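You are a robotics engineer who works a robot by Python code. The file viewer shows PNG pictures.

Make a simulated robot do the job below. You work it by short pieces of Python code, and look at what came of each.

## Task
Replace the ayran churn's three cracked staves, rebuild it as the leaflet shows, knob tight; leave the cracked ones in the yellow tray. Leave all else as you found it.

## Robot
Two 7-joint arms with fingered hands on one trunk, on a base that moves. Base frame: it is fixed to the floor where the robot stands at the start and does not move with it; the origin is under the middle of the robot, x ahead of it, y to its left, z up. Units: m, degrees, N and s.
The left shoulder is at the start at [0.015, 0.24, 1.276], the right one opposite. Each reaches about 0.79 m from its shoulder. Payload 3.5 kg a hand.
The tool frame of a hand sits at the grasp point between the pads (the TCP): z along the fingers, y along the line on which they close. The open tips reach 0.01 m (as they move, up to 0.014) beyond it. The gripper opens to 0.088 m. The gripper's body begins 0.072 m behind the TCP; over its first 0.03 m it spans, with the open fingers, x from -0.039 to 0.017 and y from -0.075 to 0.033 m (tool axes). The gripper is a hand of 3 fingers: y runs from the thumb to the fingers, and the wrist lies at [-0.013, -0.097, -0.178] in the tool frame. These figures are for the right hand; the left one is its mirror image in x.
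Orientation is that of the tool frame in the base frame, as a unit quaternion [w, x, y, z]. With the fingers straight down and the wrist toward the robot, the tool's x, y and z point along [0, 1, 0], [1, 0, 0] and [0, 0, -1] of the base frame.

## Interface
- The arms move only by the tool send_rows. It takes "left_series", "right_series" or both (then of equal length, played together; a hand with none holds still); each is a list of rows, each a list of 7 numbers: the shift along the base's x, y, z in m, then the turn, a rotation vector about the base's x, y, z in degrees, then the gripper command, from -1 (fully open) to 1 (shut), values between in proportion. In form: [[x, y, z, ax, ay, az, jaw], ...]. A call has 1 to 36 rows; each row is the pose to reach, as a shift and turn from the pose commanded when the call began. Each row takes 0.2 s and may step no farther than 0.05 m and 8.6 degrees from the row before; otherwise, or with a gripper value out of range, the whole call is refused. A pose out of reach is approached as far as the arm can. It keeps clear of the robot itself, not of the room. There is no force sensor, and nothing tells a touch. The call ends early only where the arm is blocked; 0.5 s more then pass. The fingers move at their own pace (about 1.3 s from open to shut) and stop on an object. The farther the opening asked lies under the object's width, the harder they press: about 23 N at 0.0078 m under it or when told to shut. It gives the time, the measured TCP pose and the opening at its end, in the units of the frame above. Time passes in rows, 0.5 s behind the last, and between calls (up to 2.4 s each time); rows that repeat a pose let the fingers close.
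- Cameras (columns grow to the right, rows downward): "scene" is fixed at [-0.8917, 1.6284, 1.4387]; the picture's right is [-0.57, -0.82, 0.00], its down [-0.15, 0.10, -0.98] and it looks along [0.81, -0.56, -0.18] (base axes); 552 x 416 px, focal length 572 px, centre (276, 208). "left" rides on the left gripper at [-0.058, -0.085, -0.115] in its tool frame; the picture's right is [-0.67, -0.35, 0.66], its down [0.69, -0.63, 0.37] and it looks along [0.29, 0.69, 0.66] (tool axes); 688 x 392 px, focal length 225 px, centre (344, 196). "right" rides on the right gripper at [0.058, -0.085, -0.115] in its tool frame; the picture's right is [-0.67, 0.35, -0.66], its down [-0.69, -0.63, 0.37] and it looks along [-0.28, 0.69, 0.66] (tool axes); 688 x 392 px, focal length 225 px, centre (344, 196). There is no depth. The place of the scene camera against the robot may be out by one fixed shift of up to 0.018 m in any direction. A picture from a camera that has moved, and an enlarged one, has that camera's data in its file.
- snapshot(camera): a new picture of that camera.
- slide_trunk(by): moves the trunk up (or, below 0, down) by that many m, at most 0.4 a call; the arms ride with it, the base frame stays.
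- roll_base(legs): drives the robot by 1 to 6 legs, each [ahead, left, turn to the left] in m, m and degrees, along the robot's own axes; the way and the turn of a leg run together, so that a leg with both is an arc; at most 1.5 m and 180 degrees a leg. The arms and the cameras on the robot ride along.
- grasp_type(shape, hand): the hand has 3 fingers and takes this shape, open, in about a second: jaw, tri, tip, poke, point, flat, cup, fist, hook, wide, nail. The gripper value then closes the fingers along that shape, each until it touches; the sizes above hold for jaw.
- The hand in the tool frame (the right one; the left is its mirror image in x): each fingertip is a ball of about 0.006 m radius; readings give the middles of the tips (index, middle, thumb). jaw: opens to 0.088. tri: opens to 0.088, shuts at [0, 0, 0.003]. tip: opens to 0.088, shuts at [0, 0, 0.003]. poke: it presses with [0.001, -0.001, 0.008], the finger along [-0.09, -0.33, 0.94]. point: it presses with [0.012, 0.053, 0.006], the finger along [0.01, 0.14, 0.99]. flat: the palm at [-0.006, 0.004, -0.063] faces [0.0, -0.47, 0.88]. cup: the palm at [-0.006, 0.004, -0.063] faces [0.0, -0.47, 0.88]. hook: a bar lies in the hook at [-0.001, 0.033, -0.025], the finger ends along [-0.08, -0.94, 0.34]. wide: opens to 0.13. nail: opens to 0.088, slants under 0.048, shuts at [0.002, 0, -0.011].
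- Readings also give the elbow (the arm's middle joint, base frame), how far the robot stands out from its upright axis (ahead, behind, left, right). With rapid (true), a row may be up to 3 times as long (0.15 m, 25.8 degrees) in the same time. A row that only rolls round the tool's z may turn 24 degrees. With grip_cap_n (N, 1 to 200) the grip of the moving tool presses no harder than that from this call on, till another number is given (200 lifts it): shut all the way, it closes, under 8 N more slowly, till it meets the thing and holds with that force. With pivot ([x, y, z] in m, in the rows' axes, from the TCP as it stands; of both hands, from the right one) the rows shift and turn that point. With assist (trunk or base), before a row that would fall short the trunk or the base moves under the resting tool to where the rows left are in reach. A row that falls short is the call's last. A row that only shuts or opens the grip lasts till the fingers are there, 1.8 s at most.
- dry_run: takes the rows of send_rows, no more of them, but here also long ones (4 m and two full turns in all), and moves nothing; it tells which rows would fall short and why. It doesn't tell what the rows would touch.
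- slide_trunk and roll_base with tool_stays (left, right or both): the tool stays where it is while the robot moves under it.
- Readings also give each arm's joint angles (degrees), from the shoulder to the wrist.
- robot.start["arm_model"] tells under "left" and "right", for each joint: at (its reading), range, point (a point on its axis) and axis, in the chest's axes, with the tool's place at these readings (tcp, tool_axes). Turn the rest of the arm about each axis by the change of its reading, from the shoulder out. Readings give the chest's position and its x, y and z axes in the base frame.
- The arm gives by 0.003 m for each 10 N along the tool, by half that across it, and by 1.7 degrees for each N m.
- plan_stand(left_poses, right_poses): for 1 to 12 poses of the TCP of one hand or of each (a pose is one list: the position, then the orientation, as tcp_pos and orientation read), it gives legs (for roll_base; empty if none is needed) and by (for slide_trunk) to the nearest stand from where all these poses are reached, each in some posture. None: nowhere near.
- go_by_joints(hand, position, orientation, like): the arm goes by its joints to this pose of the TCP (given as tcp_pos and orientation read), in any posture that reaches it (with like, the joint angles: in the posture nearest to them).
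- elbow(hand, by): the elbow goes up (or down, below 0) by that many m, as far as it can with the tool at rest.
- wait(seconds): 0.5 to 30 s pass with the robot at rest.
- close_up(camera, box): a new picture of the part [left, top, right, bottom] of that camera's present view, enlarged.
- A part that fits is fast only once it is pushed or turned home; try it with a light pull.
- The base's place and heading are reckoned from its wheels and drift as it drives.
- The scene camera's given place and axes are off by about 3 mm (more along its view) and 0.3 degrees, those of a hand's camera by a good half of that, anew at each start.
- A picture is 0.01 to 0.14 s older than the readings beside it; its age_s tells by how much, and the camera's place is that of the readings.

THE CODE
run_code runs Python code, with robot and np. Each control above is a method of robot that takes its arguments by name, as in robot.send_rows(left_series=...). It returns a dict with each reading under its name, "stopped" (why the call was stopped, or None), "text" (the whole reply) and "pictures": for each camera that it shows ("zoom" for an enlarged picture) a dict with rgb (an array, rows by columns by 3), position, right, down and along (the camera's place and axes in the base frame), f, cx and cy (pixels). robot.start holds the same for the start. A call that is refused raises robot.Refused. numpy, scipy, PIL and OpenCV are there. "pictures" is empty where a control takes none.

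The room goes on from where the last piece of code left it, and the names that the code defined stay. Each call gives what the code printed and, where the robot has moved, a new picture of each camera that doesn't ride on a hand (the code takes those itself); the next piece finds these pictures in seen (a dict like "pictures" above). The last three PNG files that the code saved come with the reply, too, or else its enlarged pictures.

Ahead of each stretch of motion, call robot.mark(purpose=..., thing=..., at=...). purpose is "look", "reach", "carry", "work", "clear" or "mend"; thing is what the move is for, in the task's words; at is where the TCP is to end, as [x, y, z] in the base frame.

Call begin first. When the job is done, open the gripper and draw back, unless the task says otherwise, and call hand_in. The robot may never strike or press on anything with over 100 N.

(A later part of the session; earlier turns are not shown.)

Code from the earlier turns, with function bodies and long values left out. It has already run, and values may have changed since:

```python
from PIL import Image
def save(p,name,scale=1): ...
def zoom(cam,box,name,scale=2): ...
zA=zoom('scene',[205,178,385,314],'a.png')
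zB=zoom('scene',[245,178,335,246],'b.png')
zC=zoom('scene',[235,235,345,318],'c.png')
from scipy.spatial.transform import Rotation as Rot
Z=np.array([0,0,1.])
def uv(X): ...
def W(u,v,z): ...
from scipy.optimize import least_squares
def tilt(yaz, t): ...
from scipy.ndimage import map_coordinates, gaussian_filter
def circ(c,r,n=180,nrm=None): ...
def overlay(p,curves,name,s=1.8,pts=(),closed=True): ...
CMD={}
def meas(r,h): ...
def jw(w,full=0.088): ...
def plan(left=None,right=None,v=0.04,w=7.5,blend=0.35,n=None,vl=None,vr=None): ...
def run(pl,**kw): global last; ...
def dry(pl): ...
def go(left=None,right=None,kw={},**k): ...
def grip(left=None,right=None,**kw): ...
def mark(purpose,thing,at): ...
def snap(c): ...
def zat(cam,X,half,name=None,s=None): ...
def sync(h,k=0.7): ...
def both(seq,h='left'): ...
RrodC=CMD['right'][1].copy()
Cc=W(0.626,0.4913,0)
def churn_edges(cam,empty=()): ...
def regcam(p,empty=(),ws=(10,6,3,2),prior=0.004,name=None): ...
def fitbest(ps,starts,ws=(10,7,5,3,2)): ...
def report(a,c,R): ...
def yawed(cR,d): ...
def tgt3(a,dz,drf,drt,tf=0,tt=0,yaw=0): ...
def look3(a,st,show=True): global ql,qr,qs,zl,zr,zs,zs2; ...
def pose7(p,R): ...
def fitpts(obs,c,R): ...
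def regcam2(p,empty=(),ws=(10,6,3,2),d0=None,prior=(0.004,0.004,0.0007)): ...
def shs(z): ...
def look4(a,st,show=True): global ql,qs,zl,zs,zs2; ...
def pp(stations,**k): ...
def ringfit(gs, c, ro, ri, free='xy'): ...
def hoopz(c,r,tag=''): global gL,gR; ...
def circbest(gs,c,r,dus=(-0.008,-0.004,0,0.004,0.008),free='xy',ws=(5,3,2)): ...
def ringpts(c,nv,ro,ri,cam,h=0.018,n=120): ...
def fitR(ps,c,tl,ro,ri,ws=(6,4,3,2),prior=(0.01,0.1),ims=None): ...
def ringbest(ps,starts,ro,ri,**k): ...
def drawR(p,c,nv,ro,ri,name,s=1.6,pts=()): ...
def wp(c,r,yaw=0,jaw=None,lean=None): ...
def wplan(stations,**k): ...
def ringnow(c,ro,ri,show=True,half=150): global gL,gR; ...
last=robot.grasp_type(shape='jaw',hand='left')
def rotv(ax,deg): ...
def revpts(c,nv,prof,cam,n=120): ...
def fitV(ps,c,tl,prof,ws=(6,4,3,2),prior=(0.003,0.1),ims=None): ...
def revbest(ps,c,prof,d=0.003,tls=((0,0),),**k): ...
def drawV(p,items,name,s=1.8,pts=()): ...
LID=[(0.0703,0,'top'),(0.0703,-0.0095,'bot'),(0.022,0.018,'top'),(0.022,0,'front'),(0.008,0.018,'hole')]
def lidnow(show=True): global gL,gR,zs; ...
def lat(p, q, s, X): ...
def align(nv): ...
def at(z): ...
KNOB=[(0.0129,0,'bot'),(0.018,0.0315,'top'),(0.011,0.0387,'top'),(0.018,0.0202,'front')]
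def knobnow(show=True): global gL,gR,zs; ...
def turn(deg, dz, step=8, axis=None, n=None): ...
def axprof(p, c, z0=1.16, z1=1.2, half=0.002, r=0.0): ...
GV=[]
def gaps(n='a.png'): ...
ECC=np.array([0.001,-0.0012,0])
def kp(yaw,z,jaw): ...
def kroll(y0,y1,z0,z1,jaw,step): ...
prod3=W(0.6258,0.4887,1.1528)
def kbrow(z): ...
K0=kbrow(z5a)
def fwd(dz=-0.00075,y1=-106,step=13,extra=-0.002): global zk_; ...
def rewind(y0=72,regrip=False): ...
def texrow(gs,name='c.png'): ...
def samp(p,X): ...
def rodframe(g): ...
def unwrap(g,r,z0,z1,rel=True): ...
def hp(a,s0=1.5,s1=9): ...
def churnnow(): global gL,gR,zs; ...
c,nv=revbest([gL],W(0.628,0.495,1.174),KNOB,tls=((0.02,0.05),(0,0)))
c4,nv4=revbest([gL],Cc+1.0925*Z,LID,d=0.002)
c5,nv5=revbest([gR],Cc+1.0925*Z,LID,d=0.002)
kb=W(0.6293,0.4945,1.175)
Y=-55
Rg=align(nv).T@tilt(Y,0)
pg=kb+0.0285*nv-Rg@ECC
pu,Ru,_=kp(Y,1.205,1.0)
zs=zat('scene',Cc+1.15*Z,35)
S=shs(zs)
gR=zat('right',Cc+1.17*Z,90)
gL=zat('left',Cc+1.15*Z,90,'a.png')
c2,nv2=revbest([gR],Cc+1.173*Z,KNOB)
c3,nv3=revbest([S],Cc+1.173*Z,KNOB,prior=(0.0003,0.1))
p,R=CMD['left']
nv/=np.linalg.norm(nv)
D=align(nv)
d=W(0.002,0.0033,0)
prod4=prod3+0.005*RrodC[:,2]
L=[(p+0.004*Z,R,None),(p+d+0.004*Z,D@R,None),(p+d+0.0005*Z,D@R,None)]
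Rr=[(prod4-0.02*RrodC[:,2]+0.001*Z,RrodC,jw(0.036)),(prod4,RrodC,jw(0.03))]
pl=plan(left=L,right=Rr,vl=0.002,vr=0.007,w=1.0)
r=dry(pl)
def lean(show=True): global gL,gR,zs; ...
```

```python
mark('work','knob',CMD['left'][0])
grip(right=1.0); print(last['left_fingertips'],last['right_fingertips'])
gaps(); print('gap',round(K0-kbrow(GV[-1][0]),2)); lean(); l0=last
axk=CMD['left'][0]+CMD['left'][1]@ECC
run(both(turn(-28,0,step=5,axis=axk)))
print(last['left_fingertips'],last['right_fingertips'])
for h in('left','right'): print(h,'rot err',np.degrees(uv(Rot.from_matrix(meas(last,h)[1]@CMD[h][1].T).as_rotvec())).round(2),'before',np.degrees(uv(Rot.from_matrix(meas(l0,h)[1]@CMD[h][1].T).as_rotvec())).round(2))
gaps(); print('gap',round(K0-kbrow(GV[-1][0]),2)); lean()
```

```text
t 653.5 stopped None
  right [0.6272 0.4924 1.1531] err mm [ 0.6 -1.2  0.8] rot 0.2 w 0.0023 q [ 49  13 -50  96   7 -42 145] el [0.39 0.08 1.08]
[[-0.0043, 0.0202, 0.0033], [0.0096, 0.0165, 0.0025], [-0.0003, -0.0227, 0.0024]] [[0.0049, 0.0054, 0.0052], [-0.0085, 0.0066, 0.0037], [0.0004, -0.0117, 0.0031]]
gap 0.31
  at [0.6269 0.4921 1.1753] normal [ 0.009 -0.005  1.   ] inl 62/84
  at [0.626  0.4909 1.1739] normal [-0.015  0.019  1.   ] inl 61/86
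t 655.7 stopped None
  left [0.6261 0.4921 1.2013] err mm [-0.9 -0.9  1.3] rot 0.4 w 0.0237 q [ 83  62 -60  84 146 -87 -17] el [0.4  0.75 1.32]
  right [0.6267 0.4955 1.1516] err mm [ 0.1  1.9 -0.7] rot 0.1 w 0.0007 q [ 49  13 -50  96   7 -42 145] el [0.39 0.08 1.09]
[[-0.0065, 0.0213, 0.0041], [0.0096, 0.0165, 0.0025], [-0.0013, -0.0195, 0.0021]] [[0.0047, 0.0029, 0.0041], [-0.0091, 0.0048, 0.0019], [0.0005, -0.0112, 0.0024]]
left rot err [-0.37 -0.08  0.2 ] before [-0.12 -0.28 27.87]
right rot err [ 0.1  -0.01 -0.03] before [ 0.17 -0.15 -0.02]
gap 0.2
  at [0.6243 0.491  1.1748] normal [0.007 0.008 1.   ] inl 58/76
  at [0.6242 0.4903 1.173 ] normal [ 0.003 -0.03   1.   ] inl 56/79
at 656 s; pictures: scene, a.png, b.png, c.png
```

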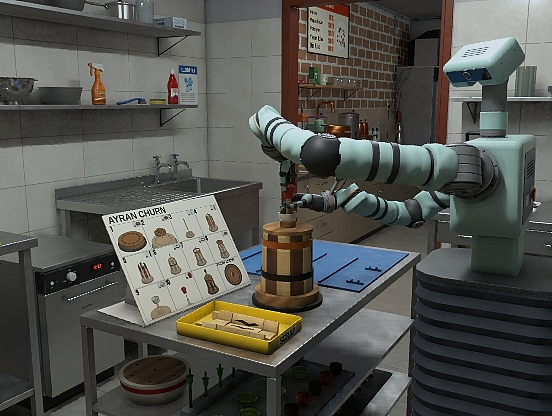

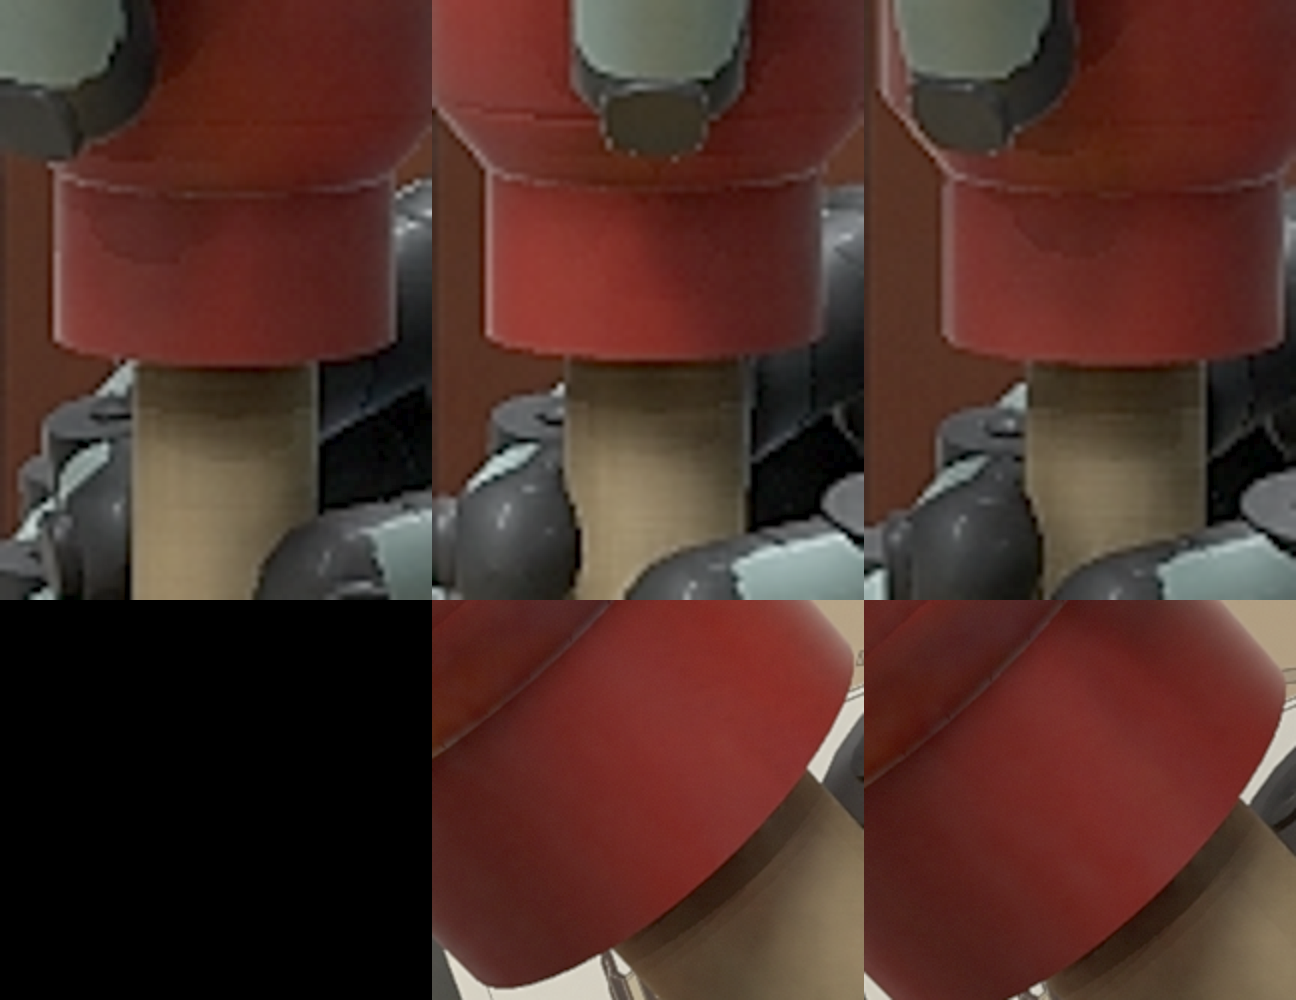

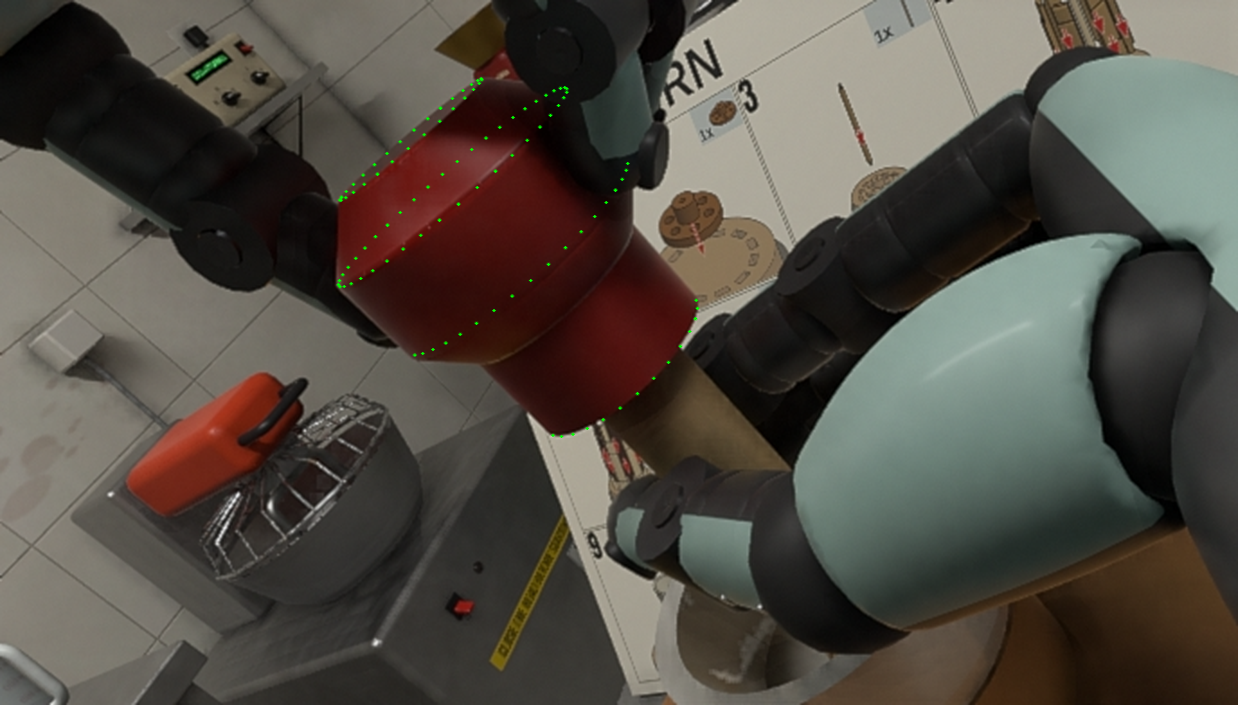

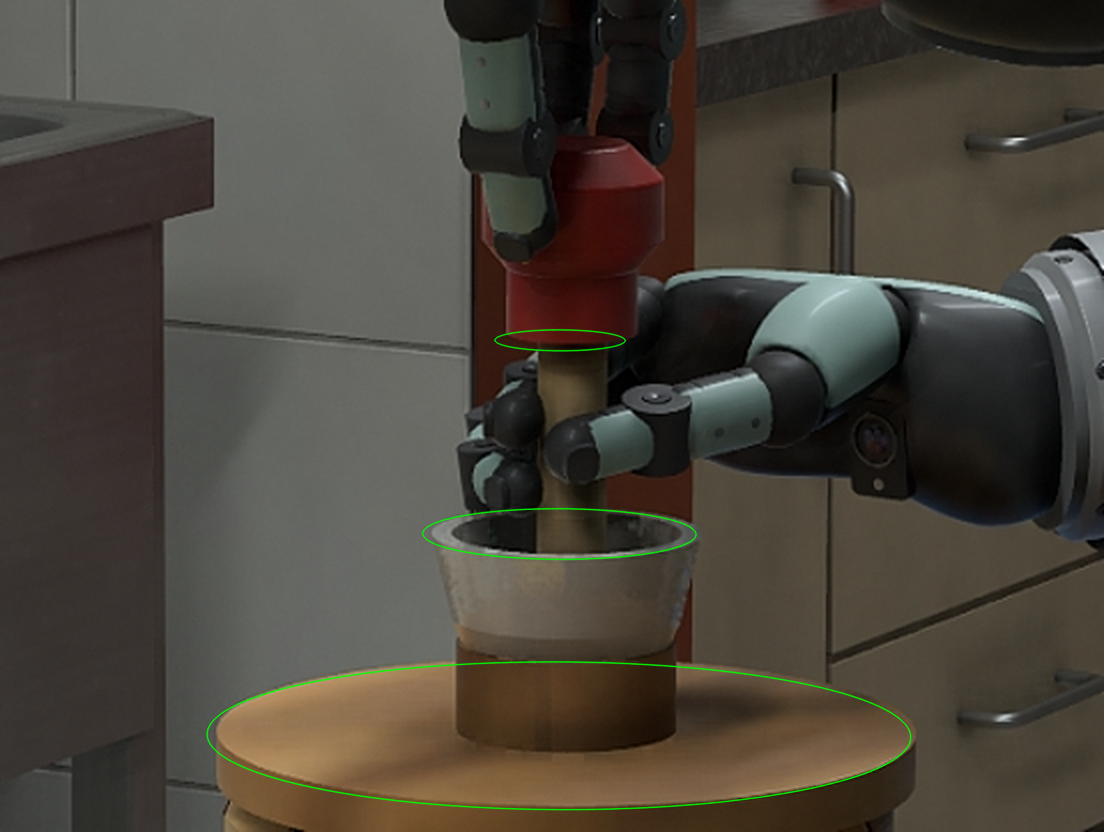

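```python
def rodaxis(g):
    c=Cc.copy(); o=np.array(g['position']); d=o-c; d[2]=0; d/=np.linalg.norm(d); s=np.cross(Z,d); offs=[]
    ss=np.arange(-0.022,0.022,0.00005)
    for z in (0.0,):
        zz=np.arange(1.165,1.19,0.00005); pr=samp(g,c+zz[:,None]*Z+0.0129*d); zb=zz[np.argmax(gaussian_filter((pr[:,0]>2.1*pr[:,1])*1.0,3)>0.5)]
    pr=samp(g,c+(zb+0.003)*Z+ss[:,None]*s); red=gaussian_filter((pr[:,0]>1.35*pr[:,1])*1.0,2)>0.5; m=len(ss)//2
    a=m-np.argmin(red[m::-1]); b=m+np.argmin(red[m:])
    return c+(ss[a]+ss[b])/2*s,d,s,zb,(ss[b]-ss[a])/2
TH=np.arange(-60,60.1,1.0)
def grain(g,r,z0,z1):
    c,d,s,zb,rr=rodaxis(g); th=np.radians(TH); zz=np.arange(z0,z1,0.0001)
    X=c+zz[:,None,None]*Z+r*(np.cos(th)[None,:,None]*d+np.sin(th)[None,:,None]*s); a=np.log(samp(g,X).mean(2)+3).mean(0)
    return gaussian_filter(a,1.0)-gaussian_filter(a,5,mode='nearest'),rr
P=[grain(g,0.007,1.1625,1.1675) for z,g in GV]
print([round(r*1000,1) for a,r in P])
im=np.vstack([np.tile(np.clip(128+a*12000,0,255),(9,1)) for a,r in P]); Image.fromarray(im.astype(np.uint8)).resize((968,im.shape[0]*5),Image.NEAREST).save('a.png')
def xc(a,b):
    o=[]
    for k in range(-40,41):
        i=np.arange(15,106); j=i+k; m=(j>=15)&(j<106); o.append(np.corrcoef(a[i[m]],b[j[m]])[0,1])
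    o=np.array(o); return int(o.argmax()-40),round(float(o.max()),2),round(float(o[40]),2)
for i in range(1,len(P)): print(i,xc(P[i-1][0],P[i][0]))
ims=[Image.fromarray(np.clip(255*(g['rgb']/255.)**0.6,0,255).astype(np.uint8)).crop((250,120,560,392)).resize((775,680),Image.BICUBIC) for z,g in GV[-2:]]
im=Image.new('RGB',(1550,680)); im.paste(ims[0],(0,0)); im.paste(ims[1],(775,0)); im.save('b.png')
```

```text
[np.float64(12.7), np.float64(13.1), np.float64(12.9), np.float64(12.9), np.float64(12.9), np.float64(12.8), np.float64(12.9), np.float64(12.9), np.float64(13.2), np.float64(12.7), np.float64(13.1), np.float64(13.9), np.float64(13.1), np.float64(13.1), np.float64(13.3)]
1 (0, 0.73, 0.73)
2 (0, 0.8, 0.8)
3 (-2, 0.76, 0.66)
4 (-4, 0.73, 0.28)
5 (3, 0.69, 0.54)
6 (-2, 0.69, 0.63)
7 (0, 0.71, 0.71)
8 (-6, 0.55, 0.53)
9 (11, 0.64, 0.54)
10 (3, 0.74, 0.62)
11 (-23, 0.44, -0.37)
12 (-40, 0.39, -0.29)
13 (1, 0.72, 0.72)
14 (-23, 0.67, 0.24)
at 656 s; pictures: a.png, b.png
```

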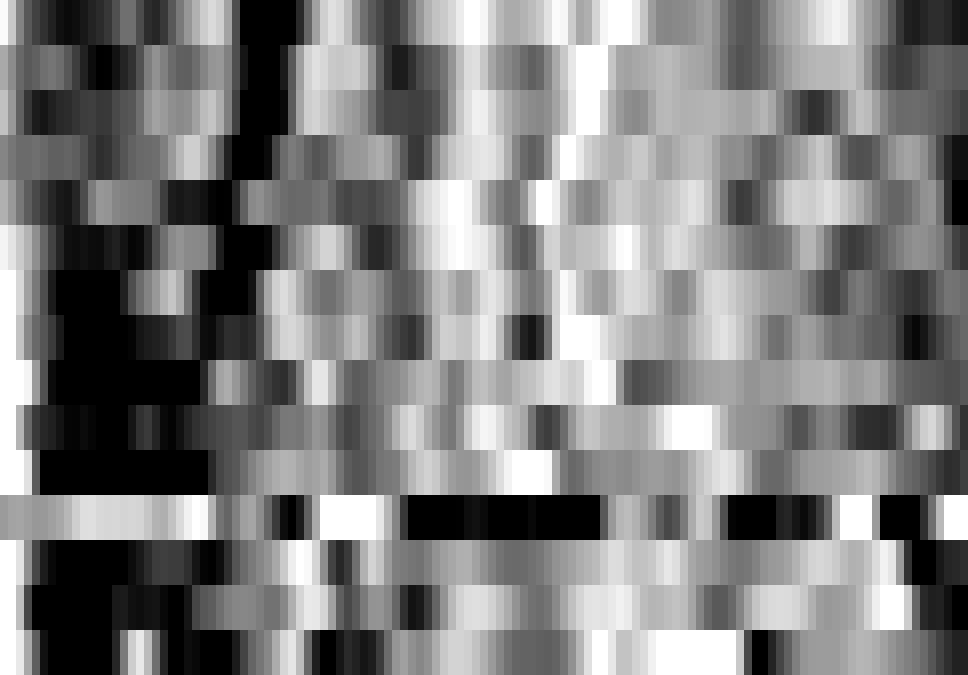

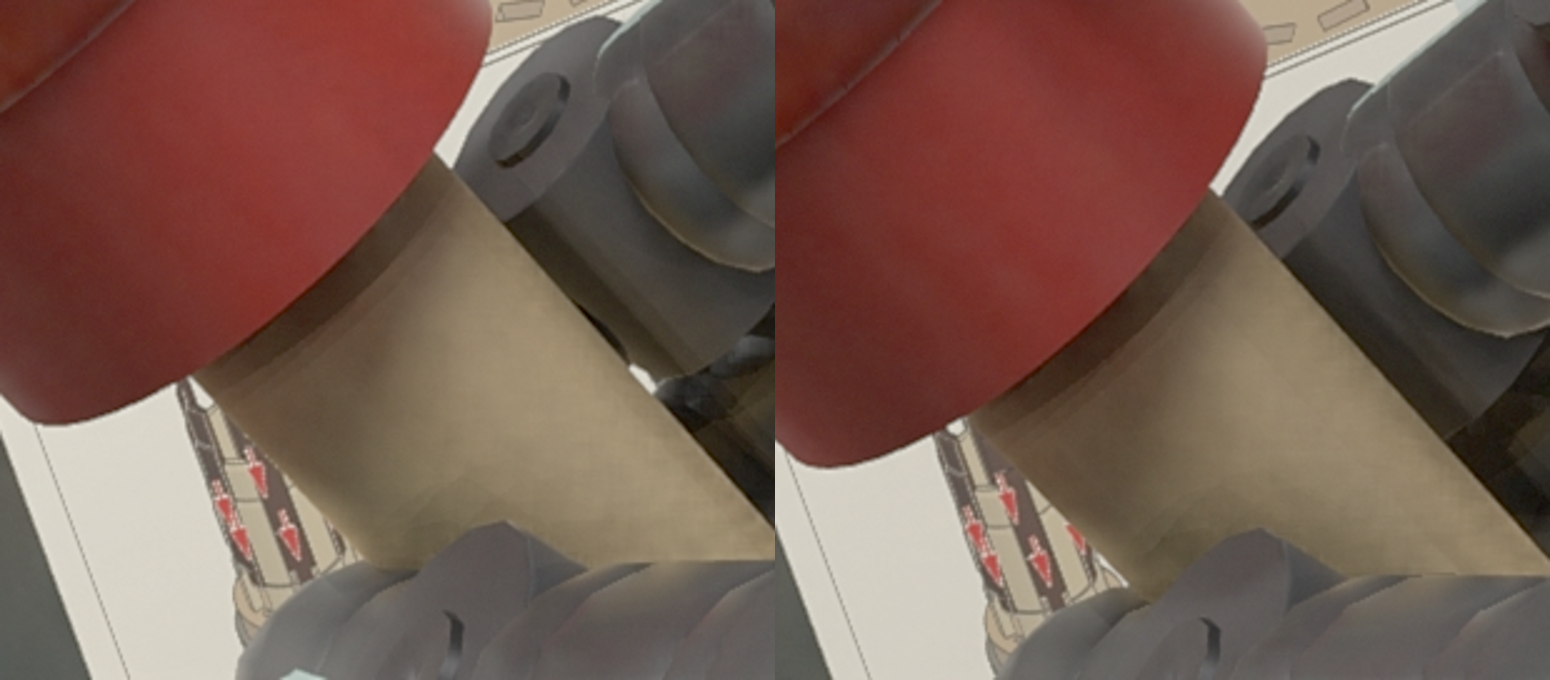

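```python
mark('clear','knob',CMD['right'][0])
grip(right=jw(0.04))
lean(); gaps(); print('gap',round(K0-kbrow(GV[-1][0]),2)); print(last['left_fingertips'])
S=shs(zs); c3,nv3=revbest([S],Cc+1.0925*Z,LID,prior=(0.0003,0.1),d=0.001)
def rodedges(z):
    S=shs(z); o=np.array(S['position']); d=o-Cc; d[2]=0; d/=np.linalg.norm(d); s=np.cross(Z,d); ss=np.arange(-0.011,0.011,0.00005)
    for zz in (1.168,1.14,1.133):
        pr=samp(S,Cc+zz*Z+ss[:,None]*s); g=np.linalg.norm(np.gradient(gaussian_filter(pr,(4,0)),axis=0),axis=1); m=len(ss)//2
        a=np.argmax(g[:m-80]); b=m+80+np.argmax(g[m+80:]); print('  z',zz,'centre mm %.2f width %.2f'%((ss[a]+ss[b])*500,(ss[b]-ss[a])*1000))
rodedges(zs); print('start'); rodedges(zB)
```

```text
t 657.3 stopped None
  right [0.6272 0.4928 1.1516] err mm [ 0.5 -0.8 -0.7] rot 0.2 w 0.0403 q [ 49  13 -50  96   7 -42 145] el [0.39 0.08 1.08]
  at [0.625  0.4932 1.1745] normal [0.004 0.01  1.   ] inl 65/77
  at [0.626  0.4913 1.1728] normal [ 0.002 -0.017  1.   ] inl 54/78
gap -0.22
[[-0.0067, 0.0192, 0.0039], [0.0096, 0.0165, 0.0025], [0.0015, -0.0209, 0.0012]]
  at [0.626  0.4903 1.0928] normal [-0.001  0.001  1.   ] inl 192/223
  z 1.168 centre mm -0.20 width 13.80
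  z 1.14 centre mm 0.12 width 14.25
  z 1.133 centre mm 0.12 width 14.25
start
  z 1.168 centre mm -0.18 width 13.25
  z 1.14 centre mm 0.25 width 14.10
  z 1.133 centre mm 0.25 width 14.00
at 657 s; pictures: scene, b.png, c.png, a.png
```

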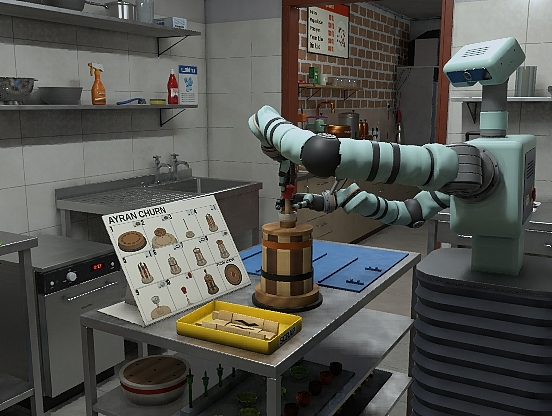

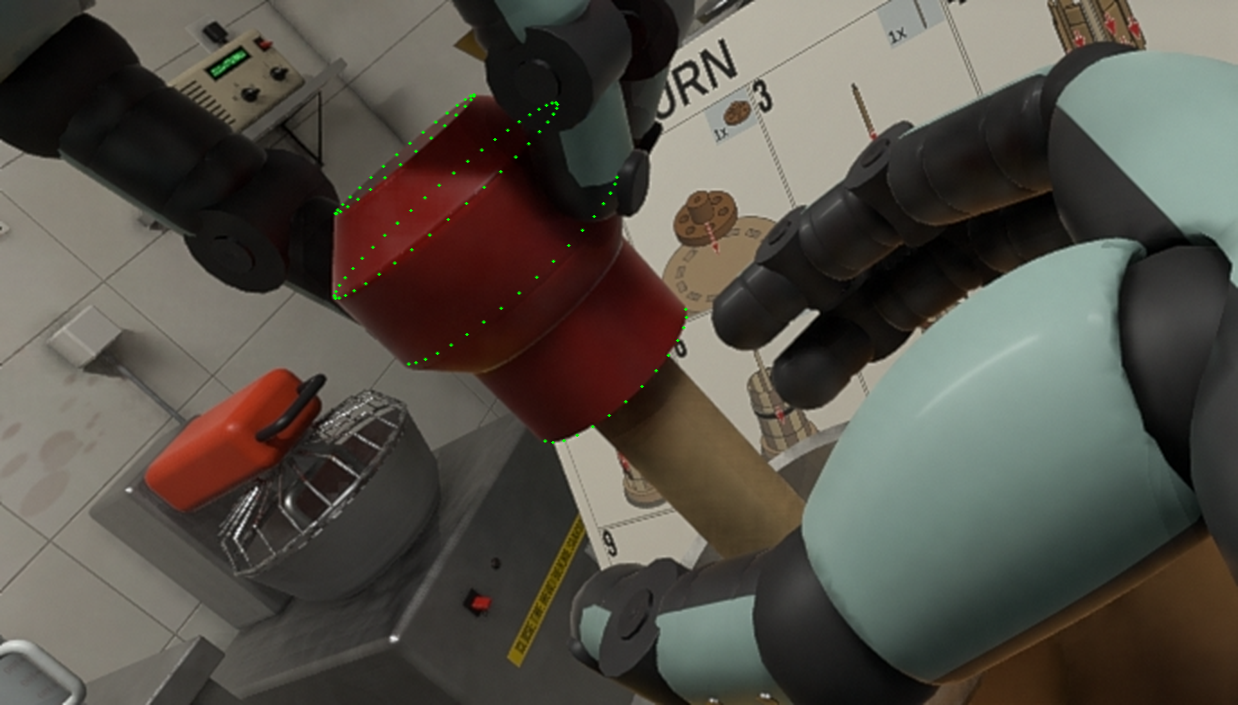

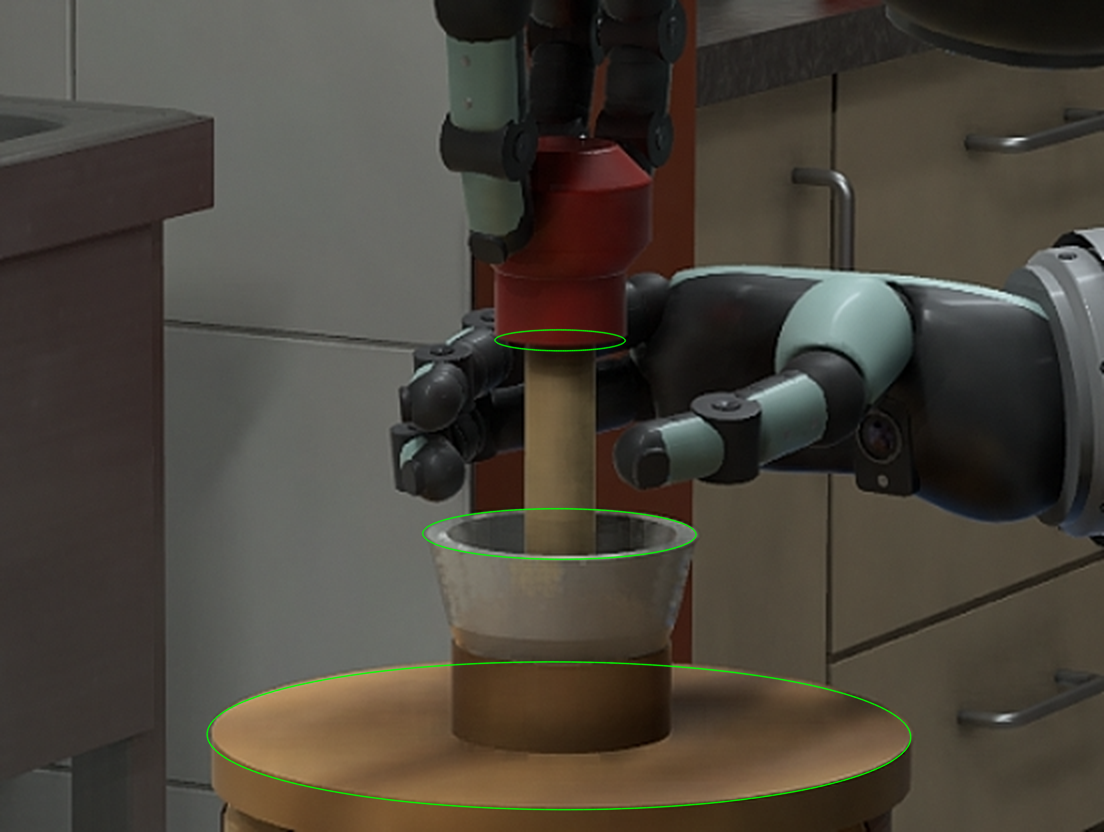

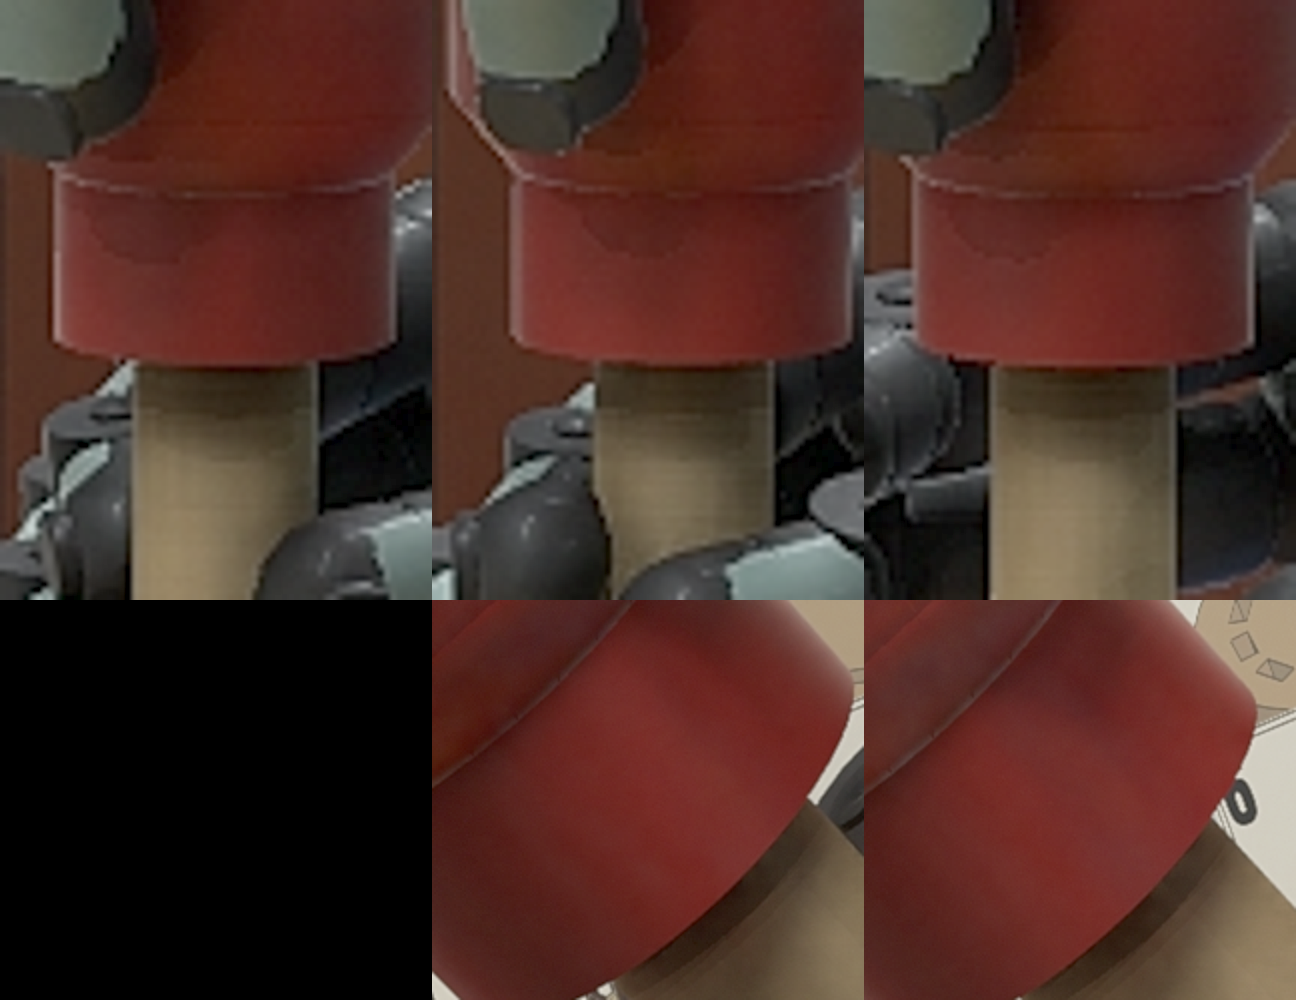

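```python
p,R=CMD['left']; pr_,Rr_=CMD['right']
mark('clear','knob',W(0.52,0.62,1.27))
grip(left=jw(0.06))
L=[(p+0.04*Z,R,jw(0.07)),(W(0.59,0.54,1.275),tilt(-70,0),-1.0),(W(0.51,0.63,1.26),tilt(-55,0),-1.0)]
Rr=[(pr_-0.05*Rr_[:,2]+0.003*Z,Rr_,jw(0.06)),(W(0.55,0.30,1.18),tilt(-10,70),-1.0)]
pl=plan(left=L,right=Rr,vl=[0.015,0.03,0.03],vr=[0.018,0.03]); r=dry(pl); assert 'every row' in r['text']
run(pl)
def samebox(z0):
    p=snap('scene'); k=z0['f']/p['f']; x0=p['cx']-z0['cx']/k; y0=p['cy']-z0['cy']/k
    return robot.close_up(camera='scene',box=[int(round(x0)),int(round(y0)),int(round(x0+552/k)),int(round(y0+416/k))])['pictures']['zoom']
now=[samebox(z) for z in (zA,zB,zC)]
im=Image.new('RGB',(552*3,416*2))
for i,(a,b) in enumerate(zip((zA,zB,zC),now)): im.paste(Image.fromarray(a['rgb']),(552*i,0)); im.paste(Image.fromarray(b['rgb']),(552*i,416))
im.save('a.png')
gL=zat('left',W(0.63,0.58,1.0),130,'b.png'); gR=zat('right',Cc+1.05*Z,110,'c.png')
```

```text
t 658.7 stopped None
  left [0.6275 0.4926 1.1992] err mm [ 0.6 -0.4 -0.8] rot 0.3 w 0.0603 q [ 82  62 -60  84 146 -88 -17] el [0.4  0.75 1.32]
dry 11 every row is in reach
left fingertips at the last pose, as now bent (base frame): [[0.214, 0.767, 1.256], [0.222, 0.78, 1.257], [0.153, 0.807, 1.257]]
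right fingertips at the last pose, as now bent (base frame): [[0.389, 0.52, 1.184], [0.391, 0.516, 1.171], [0.339, 0.503, 1.18]]
t 661.4 stopped None
  left [0.5092 0.6299 1.2589] err mm [-0.8 -0.1 -1.1] rot 0.1 w 0.0829 q [ 81 103 -59 114 148 -76  -1] el [0.22 0.85 1.38]
  right [0.5503 0.2999 1.1806] err mm [ 0.3 -0.1  0.6] rot 0.2 w 0.0851 q [ 45  56 -45 135  37 -55 145] el [ 0.34 -0.12  1.17]
at 661 s; pictures: scene, a.png, b.png, c.png
```

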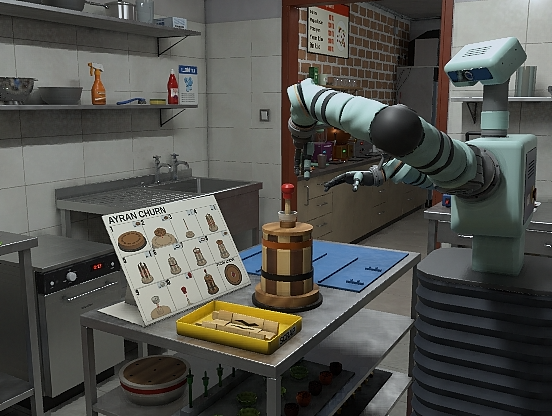

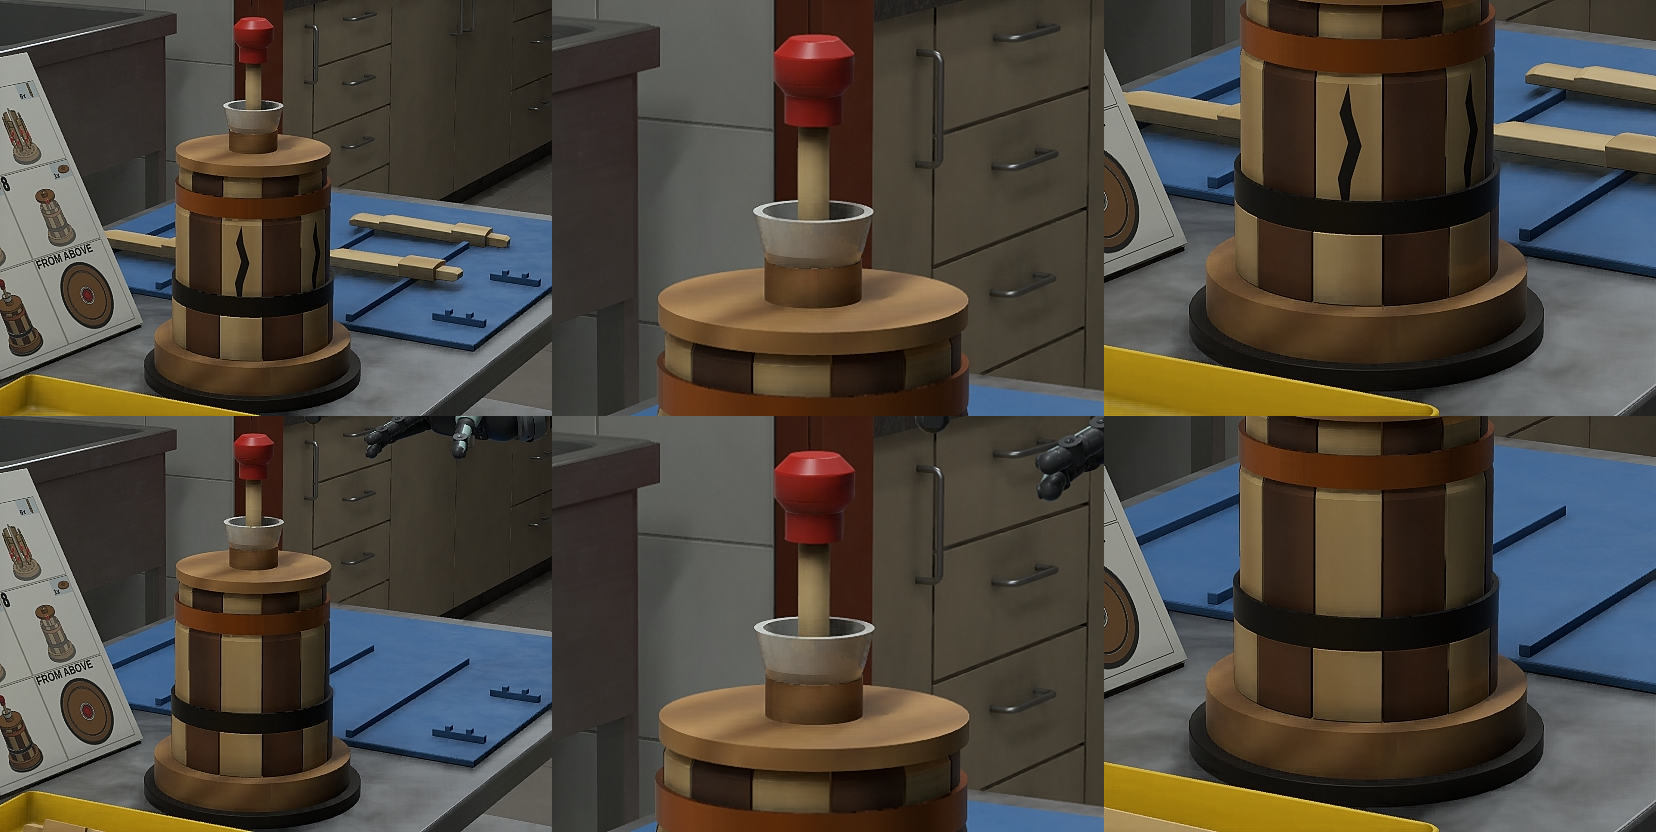

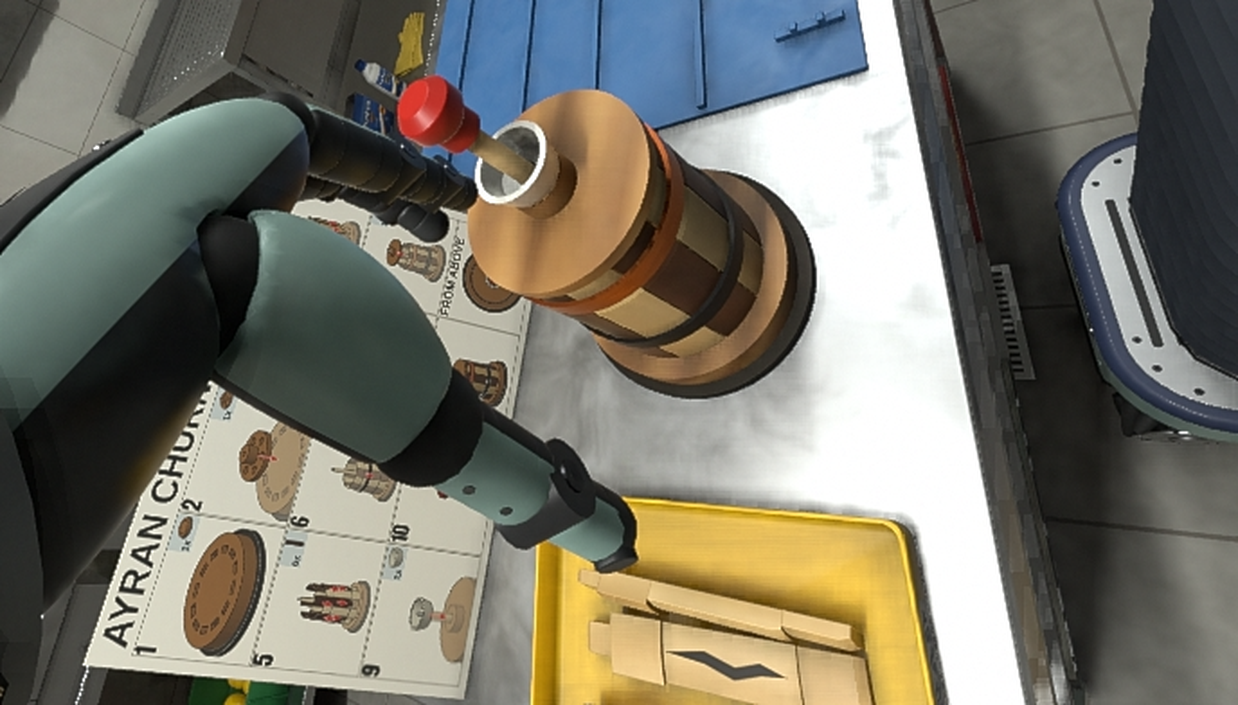

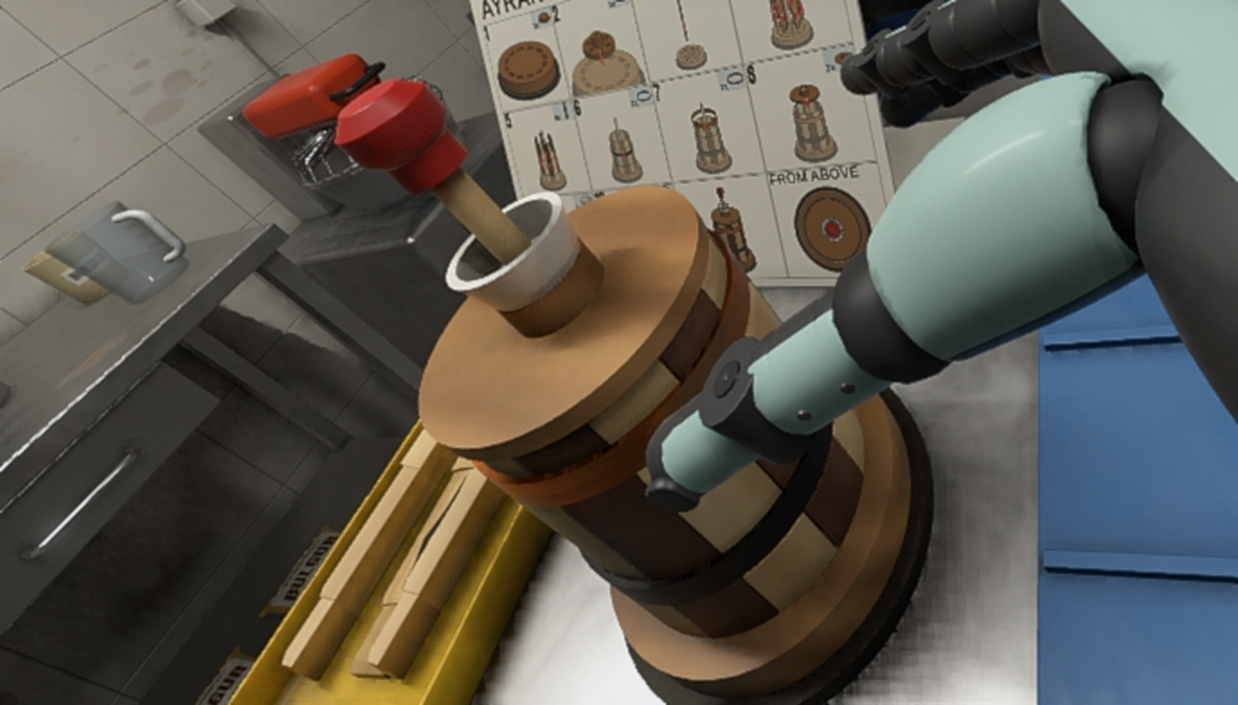

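```python
def shift(a,b,box):
    A=gaussian_filter(a['rgb'].astype(float),(1,1,0)); B=gaussian_filter(b['rgb'].astype(float),(1,1,0)); yy,xx=np.mgrid[box[1]:box[3],box[0]:box[2]]
    T=A[box[1]:box[3],box[0]:box[2]]
    def f(x):
        S=np.stack([map_coordinates(B[...,k],[yy+x[1],xx+x[0]],order=1) for k in range(3)],-1); return (S*x[2]+x[3]-T).ravel()
    x=least_squares(f,[0.1,0.1,1,0],loss='soft_l1',f_scale=3,diff_step=None,x_scale=[1,1,0.1,5]).x; return (x[:2]*1.54/a['f']*1000).round(2)
for n,bx in (('knob',(215,25,310,135)),('cup',(195,192,330,262)),('lid',(98,262,425,340)),('wall ref',(355,40,480,200))): print(n,'right,down mm',shift(zB,now[1],bx))
for n,bx in (('copper',(130,25,395,75)),('black',(122,198,402,242)),('base',(80,270,445,392))): print(n,'right,down mm',shift(zC,now[2],bx))
p0=robot.start['pictures']['scene']; p1=snap('scene')
im=Image.new('RGB',(1104,416)); im.paste(Image.fromarray(p0['rgb']),(0,0)); im.paste(Image.fromarray(p1['rgb']),(552,0)); im.resize((1656,624),Image.LANCZOS).save('a.png')
zoom('scene',[165,285,315,365],'b.png',2); pL=snap('left'); save(pL,'c.png',1.8)
```

```text
knob right,down mm [0.06 0.24]
cup right,down mm [0.33 0.2 ]
lid right,down mm [0.4  0.21]
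wall ref right,down mm [-0.01 -0.  ]
copper right,down mm [-0.47  0.15]
black right,down mm [-0.39  0.33]
base right,down mm [-0.09  0.24]
at 661 s; pictures: a.png, b.png, c.png
```

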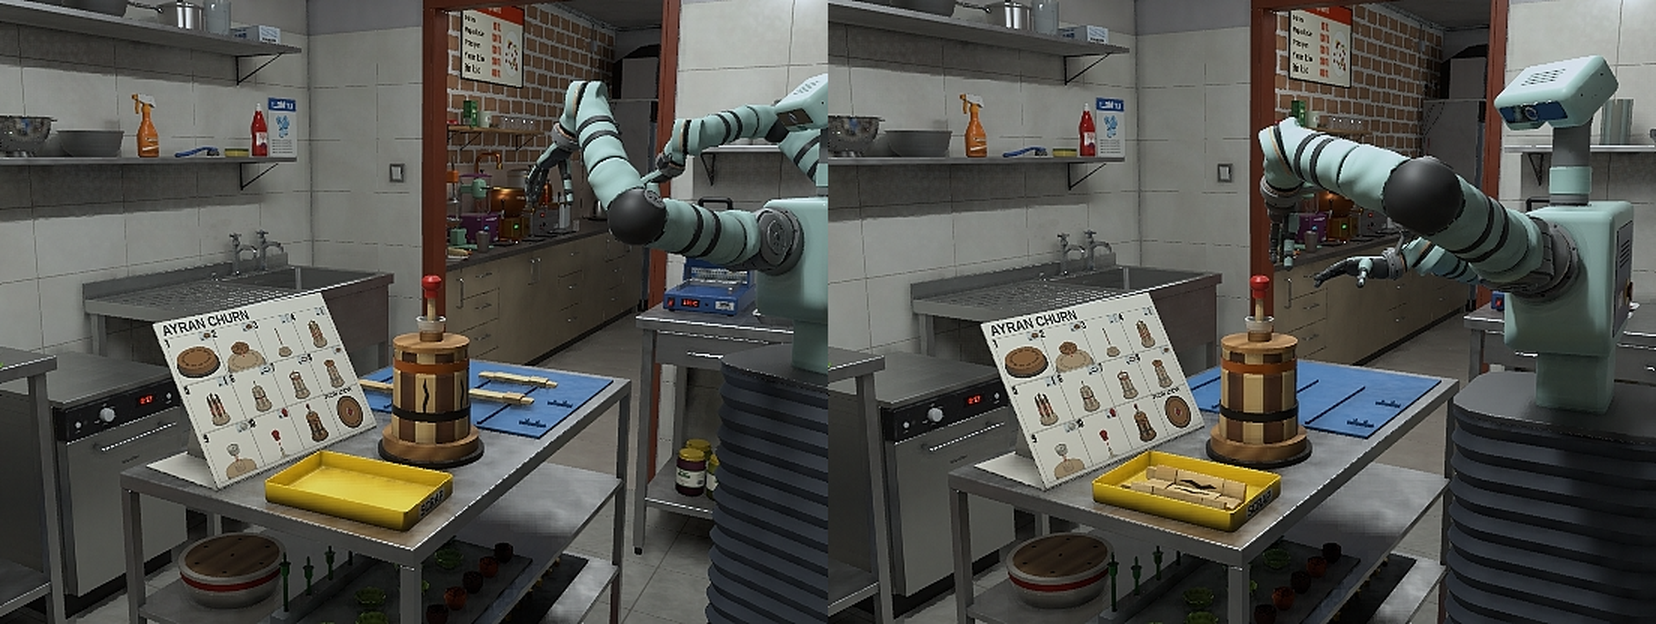

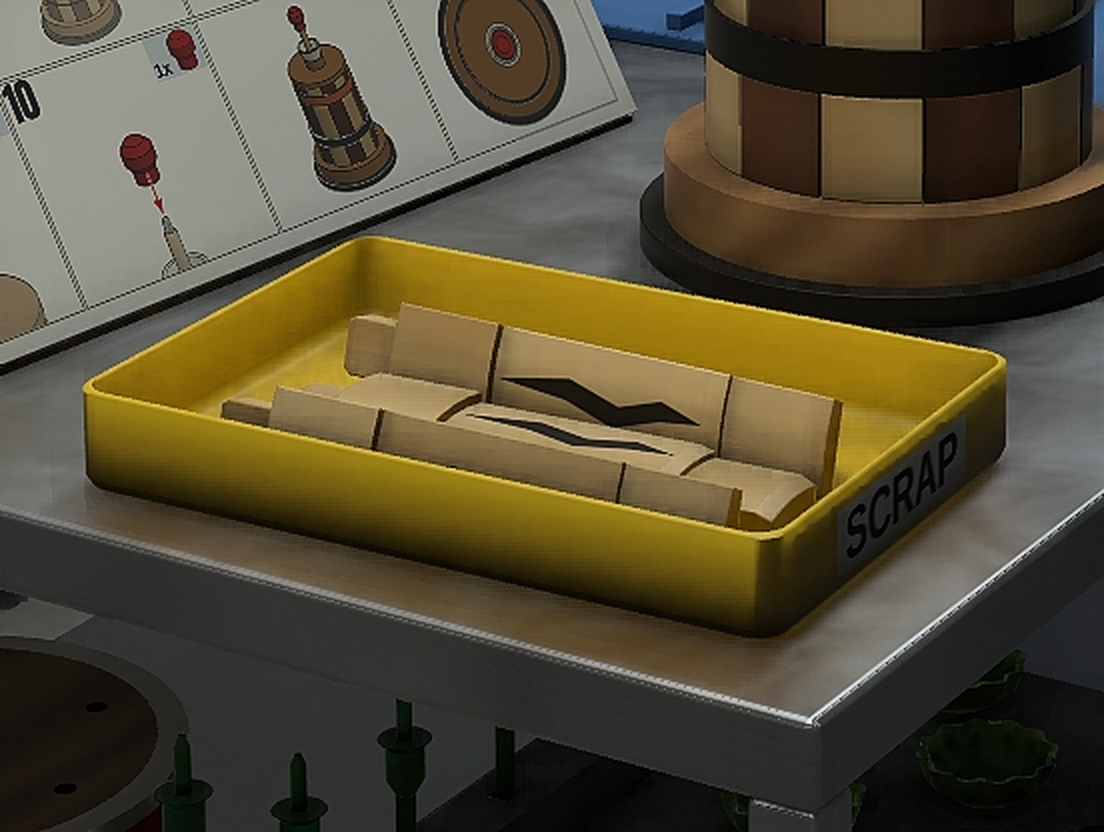

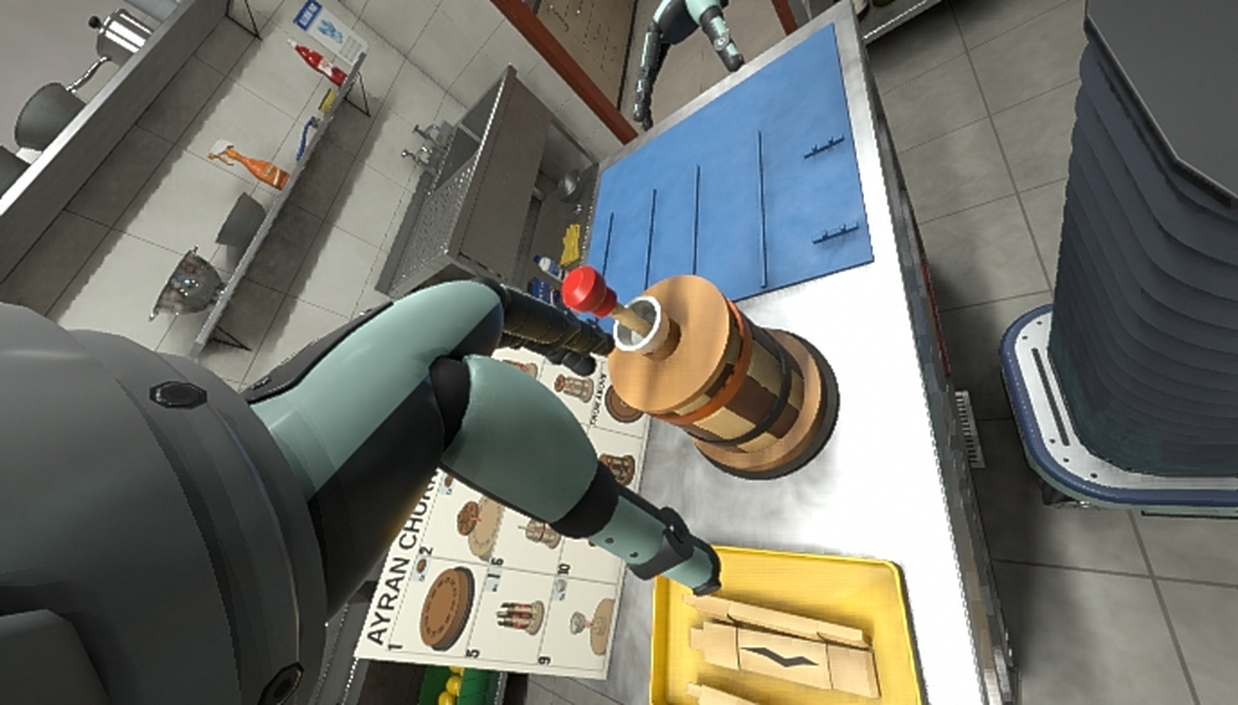

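Request:
hand_in()

```text
Handed in.
```

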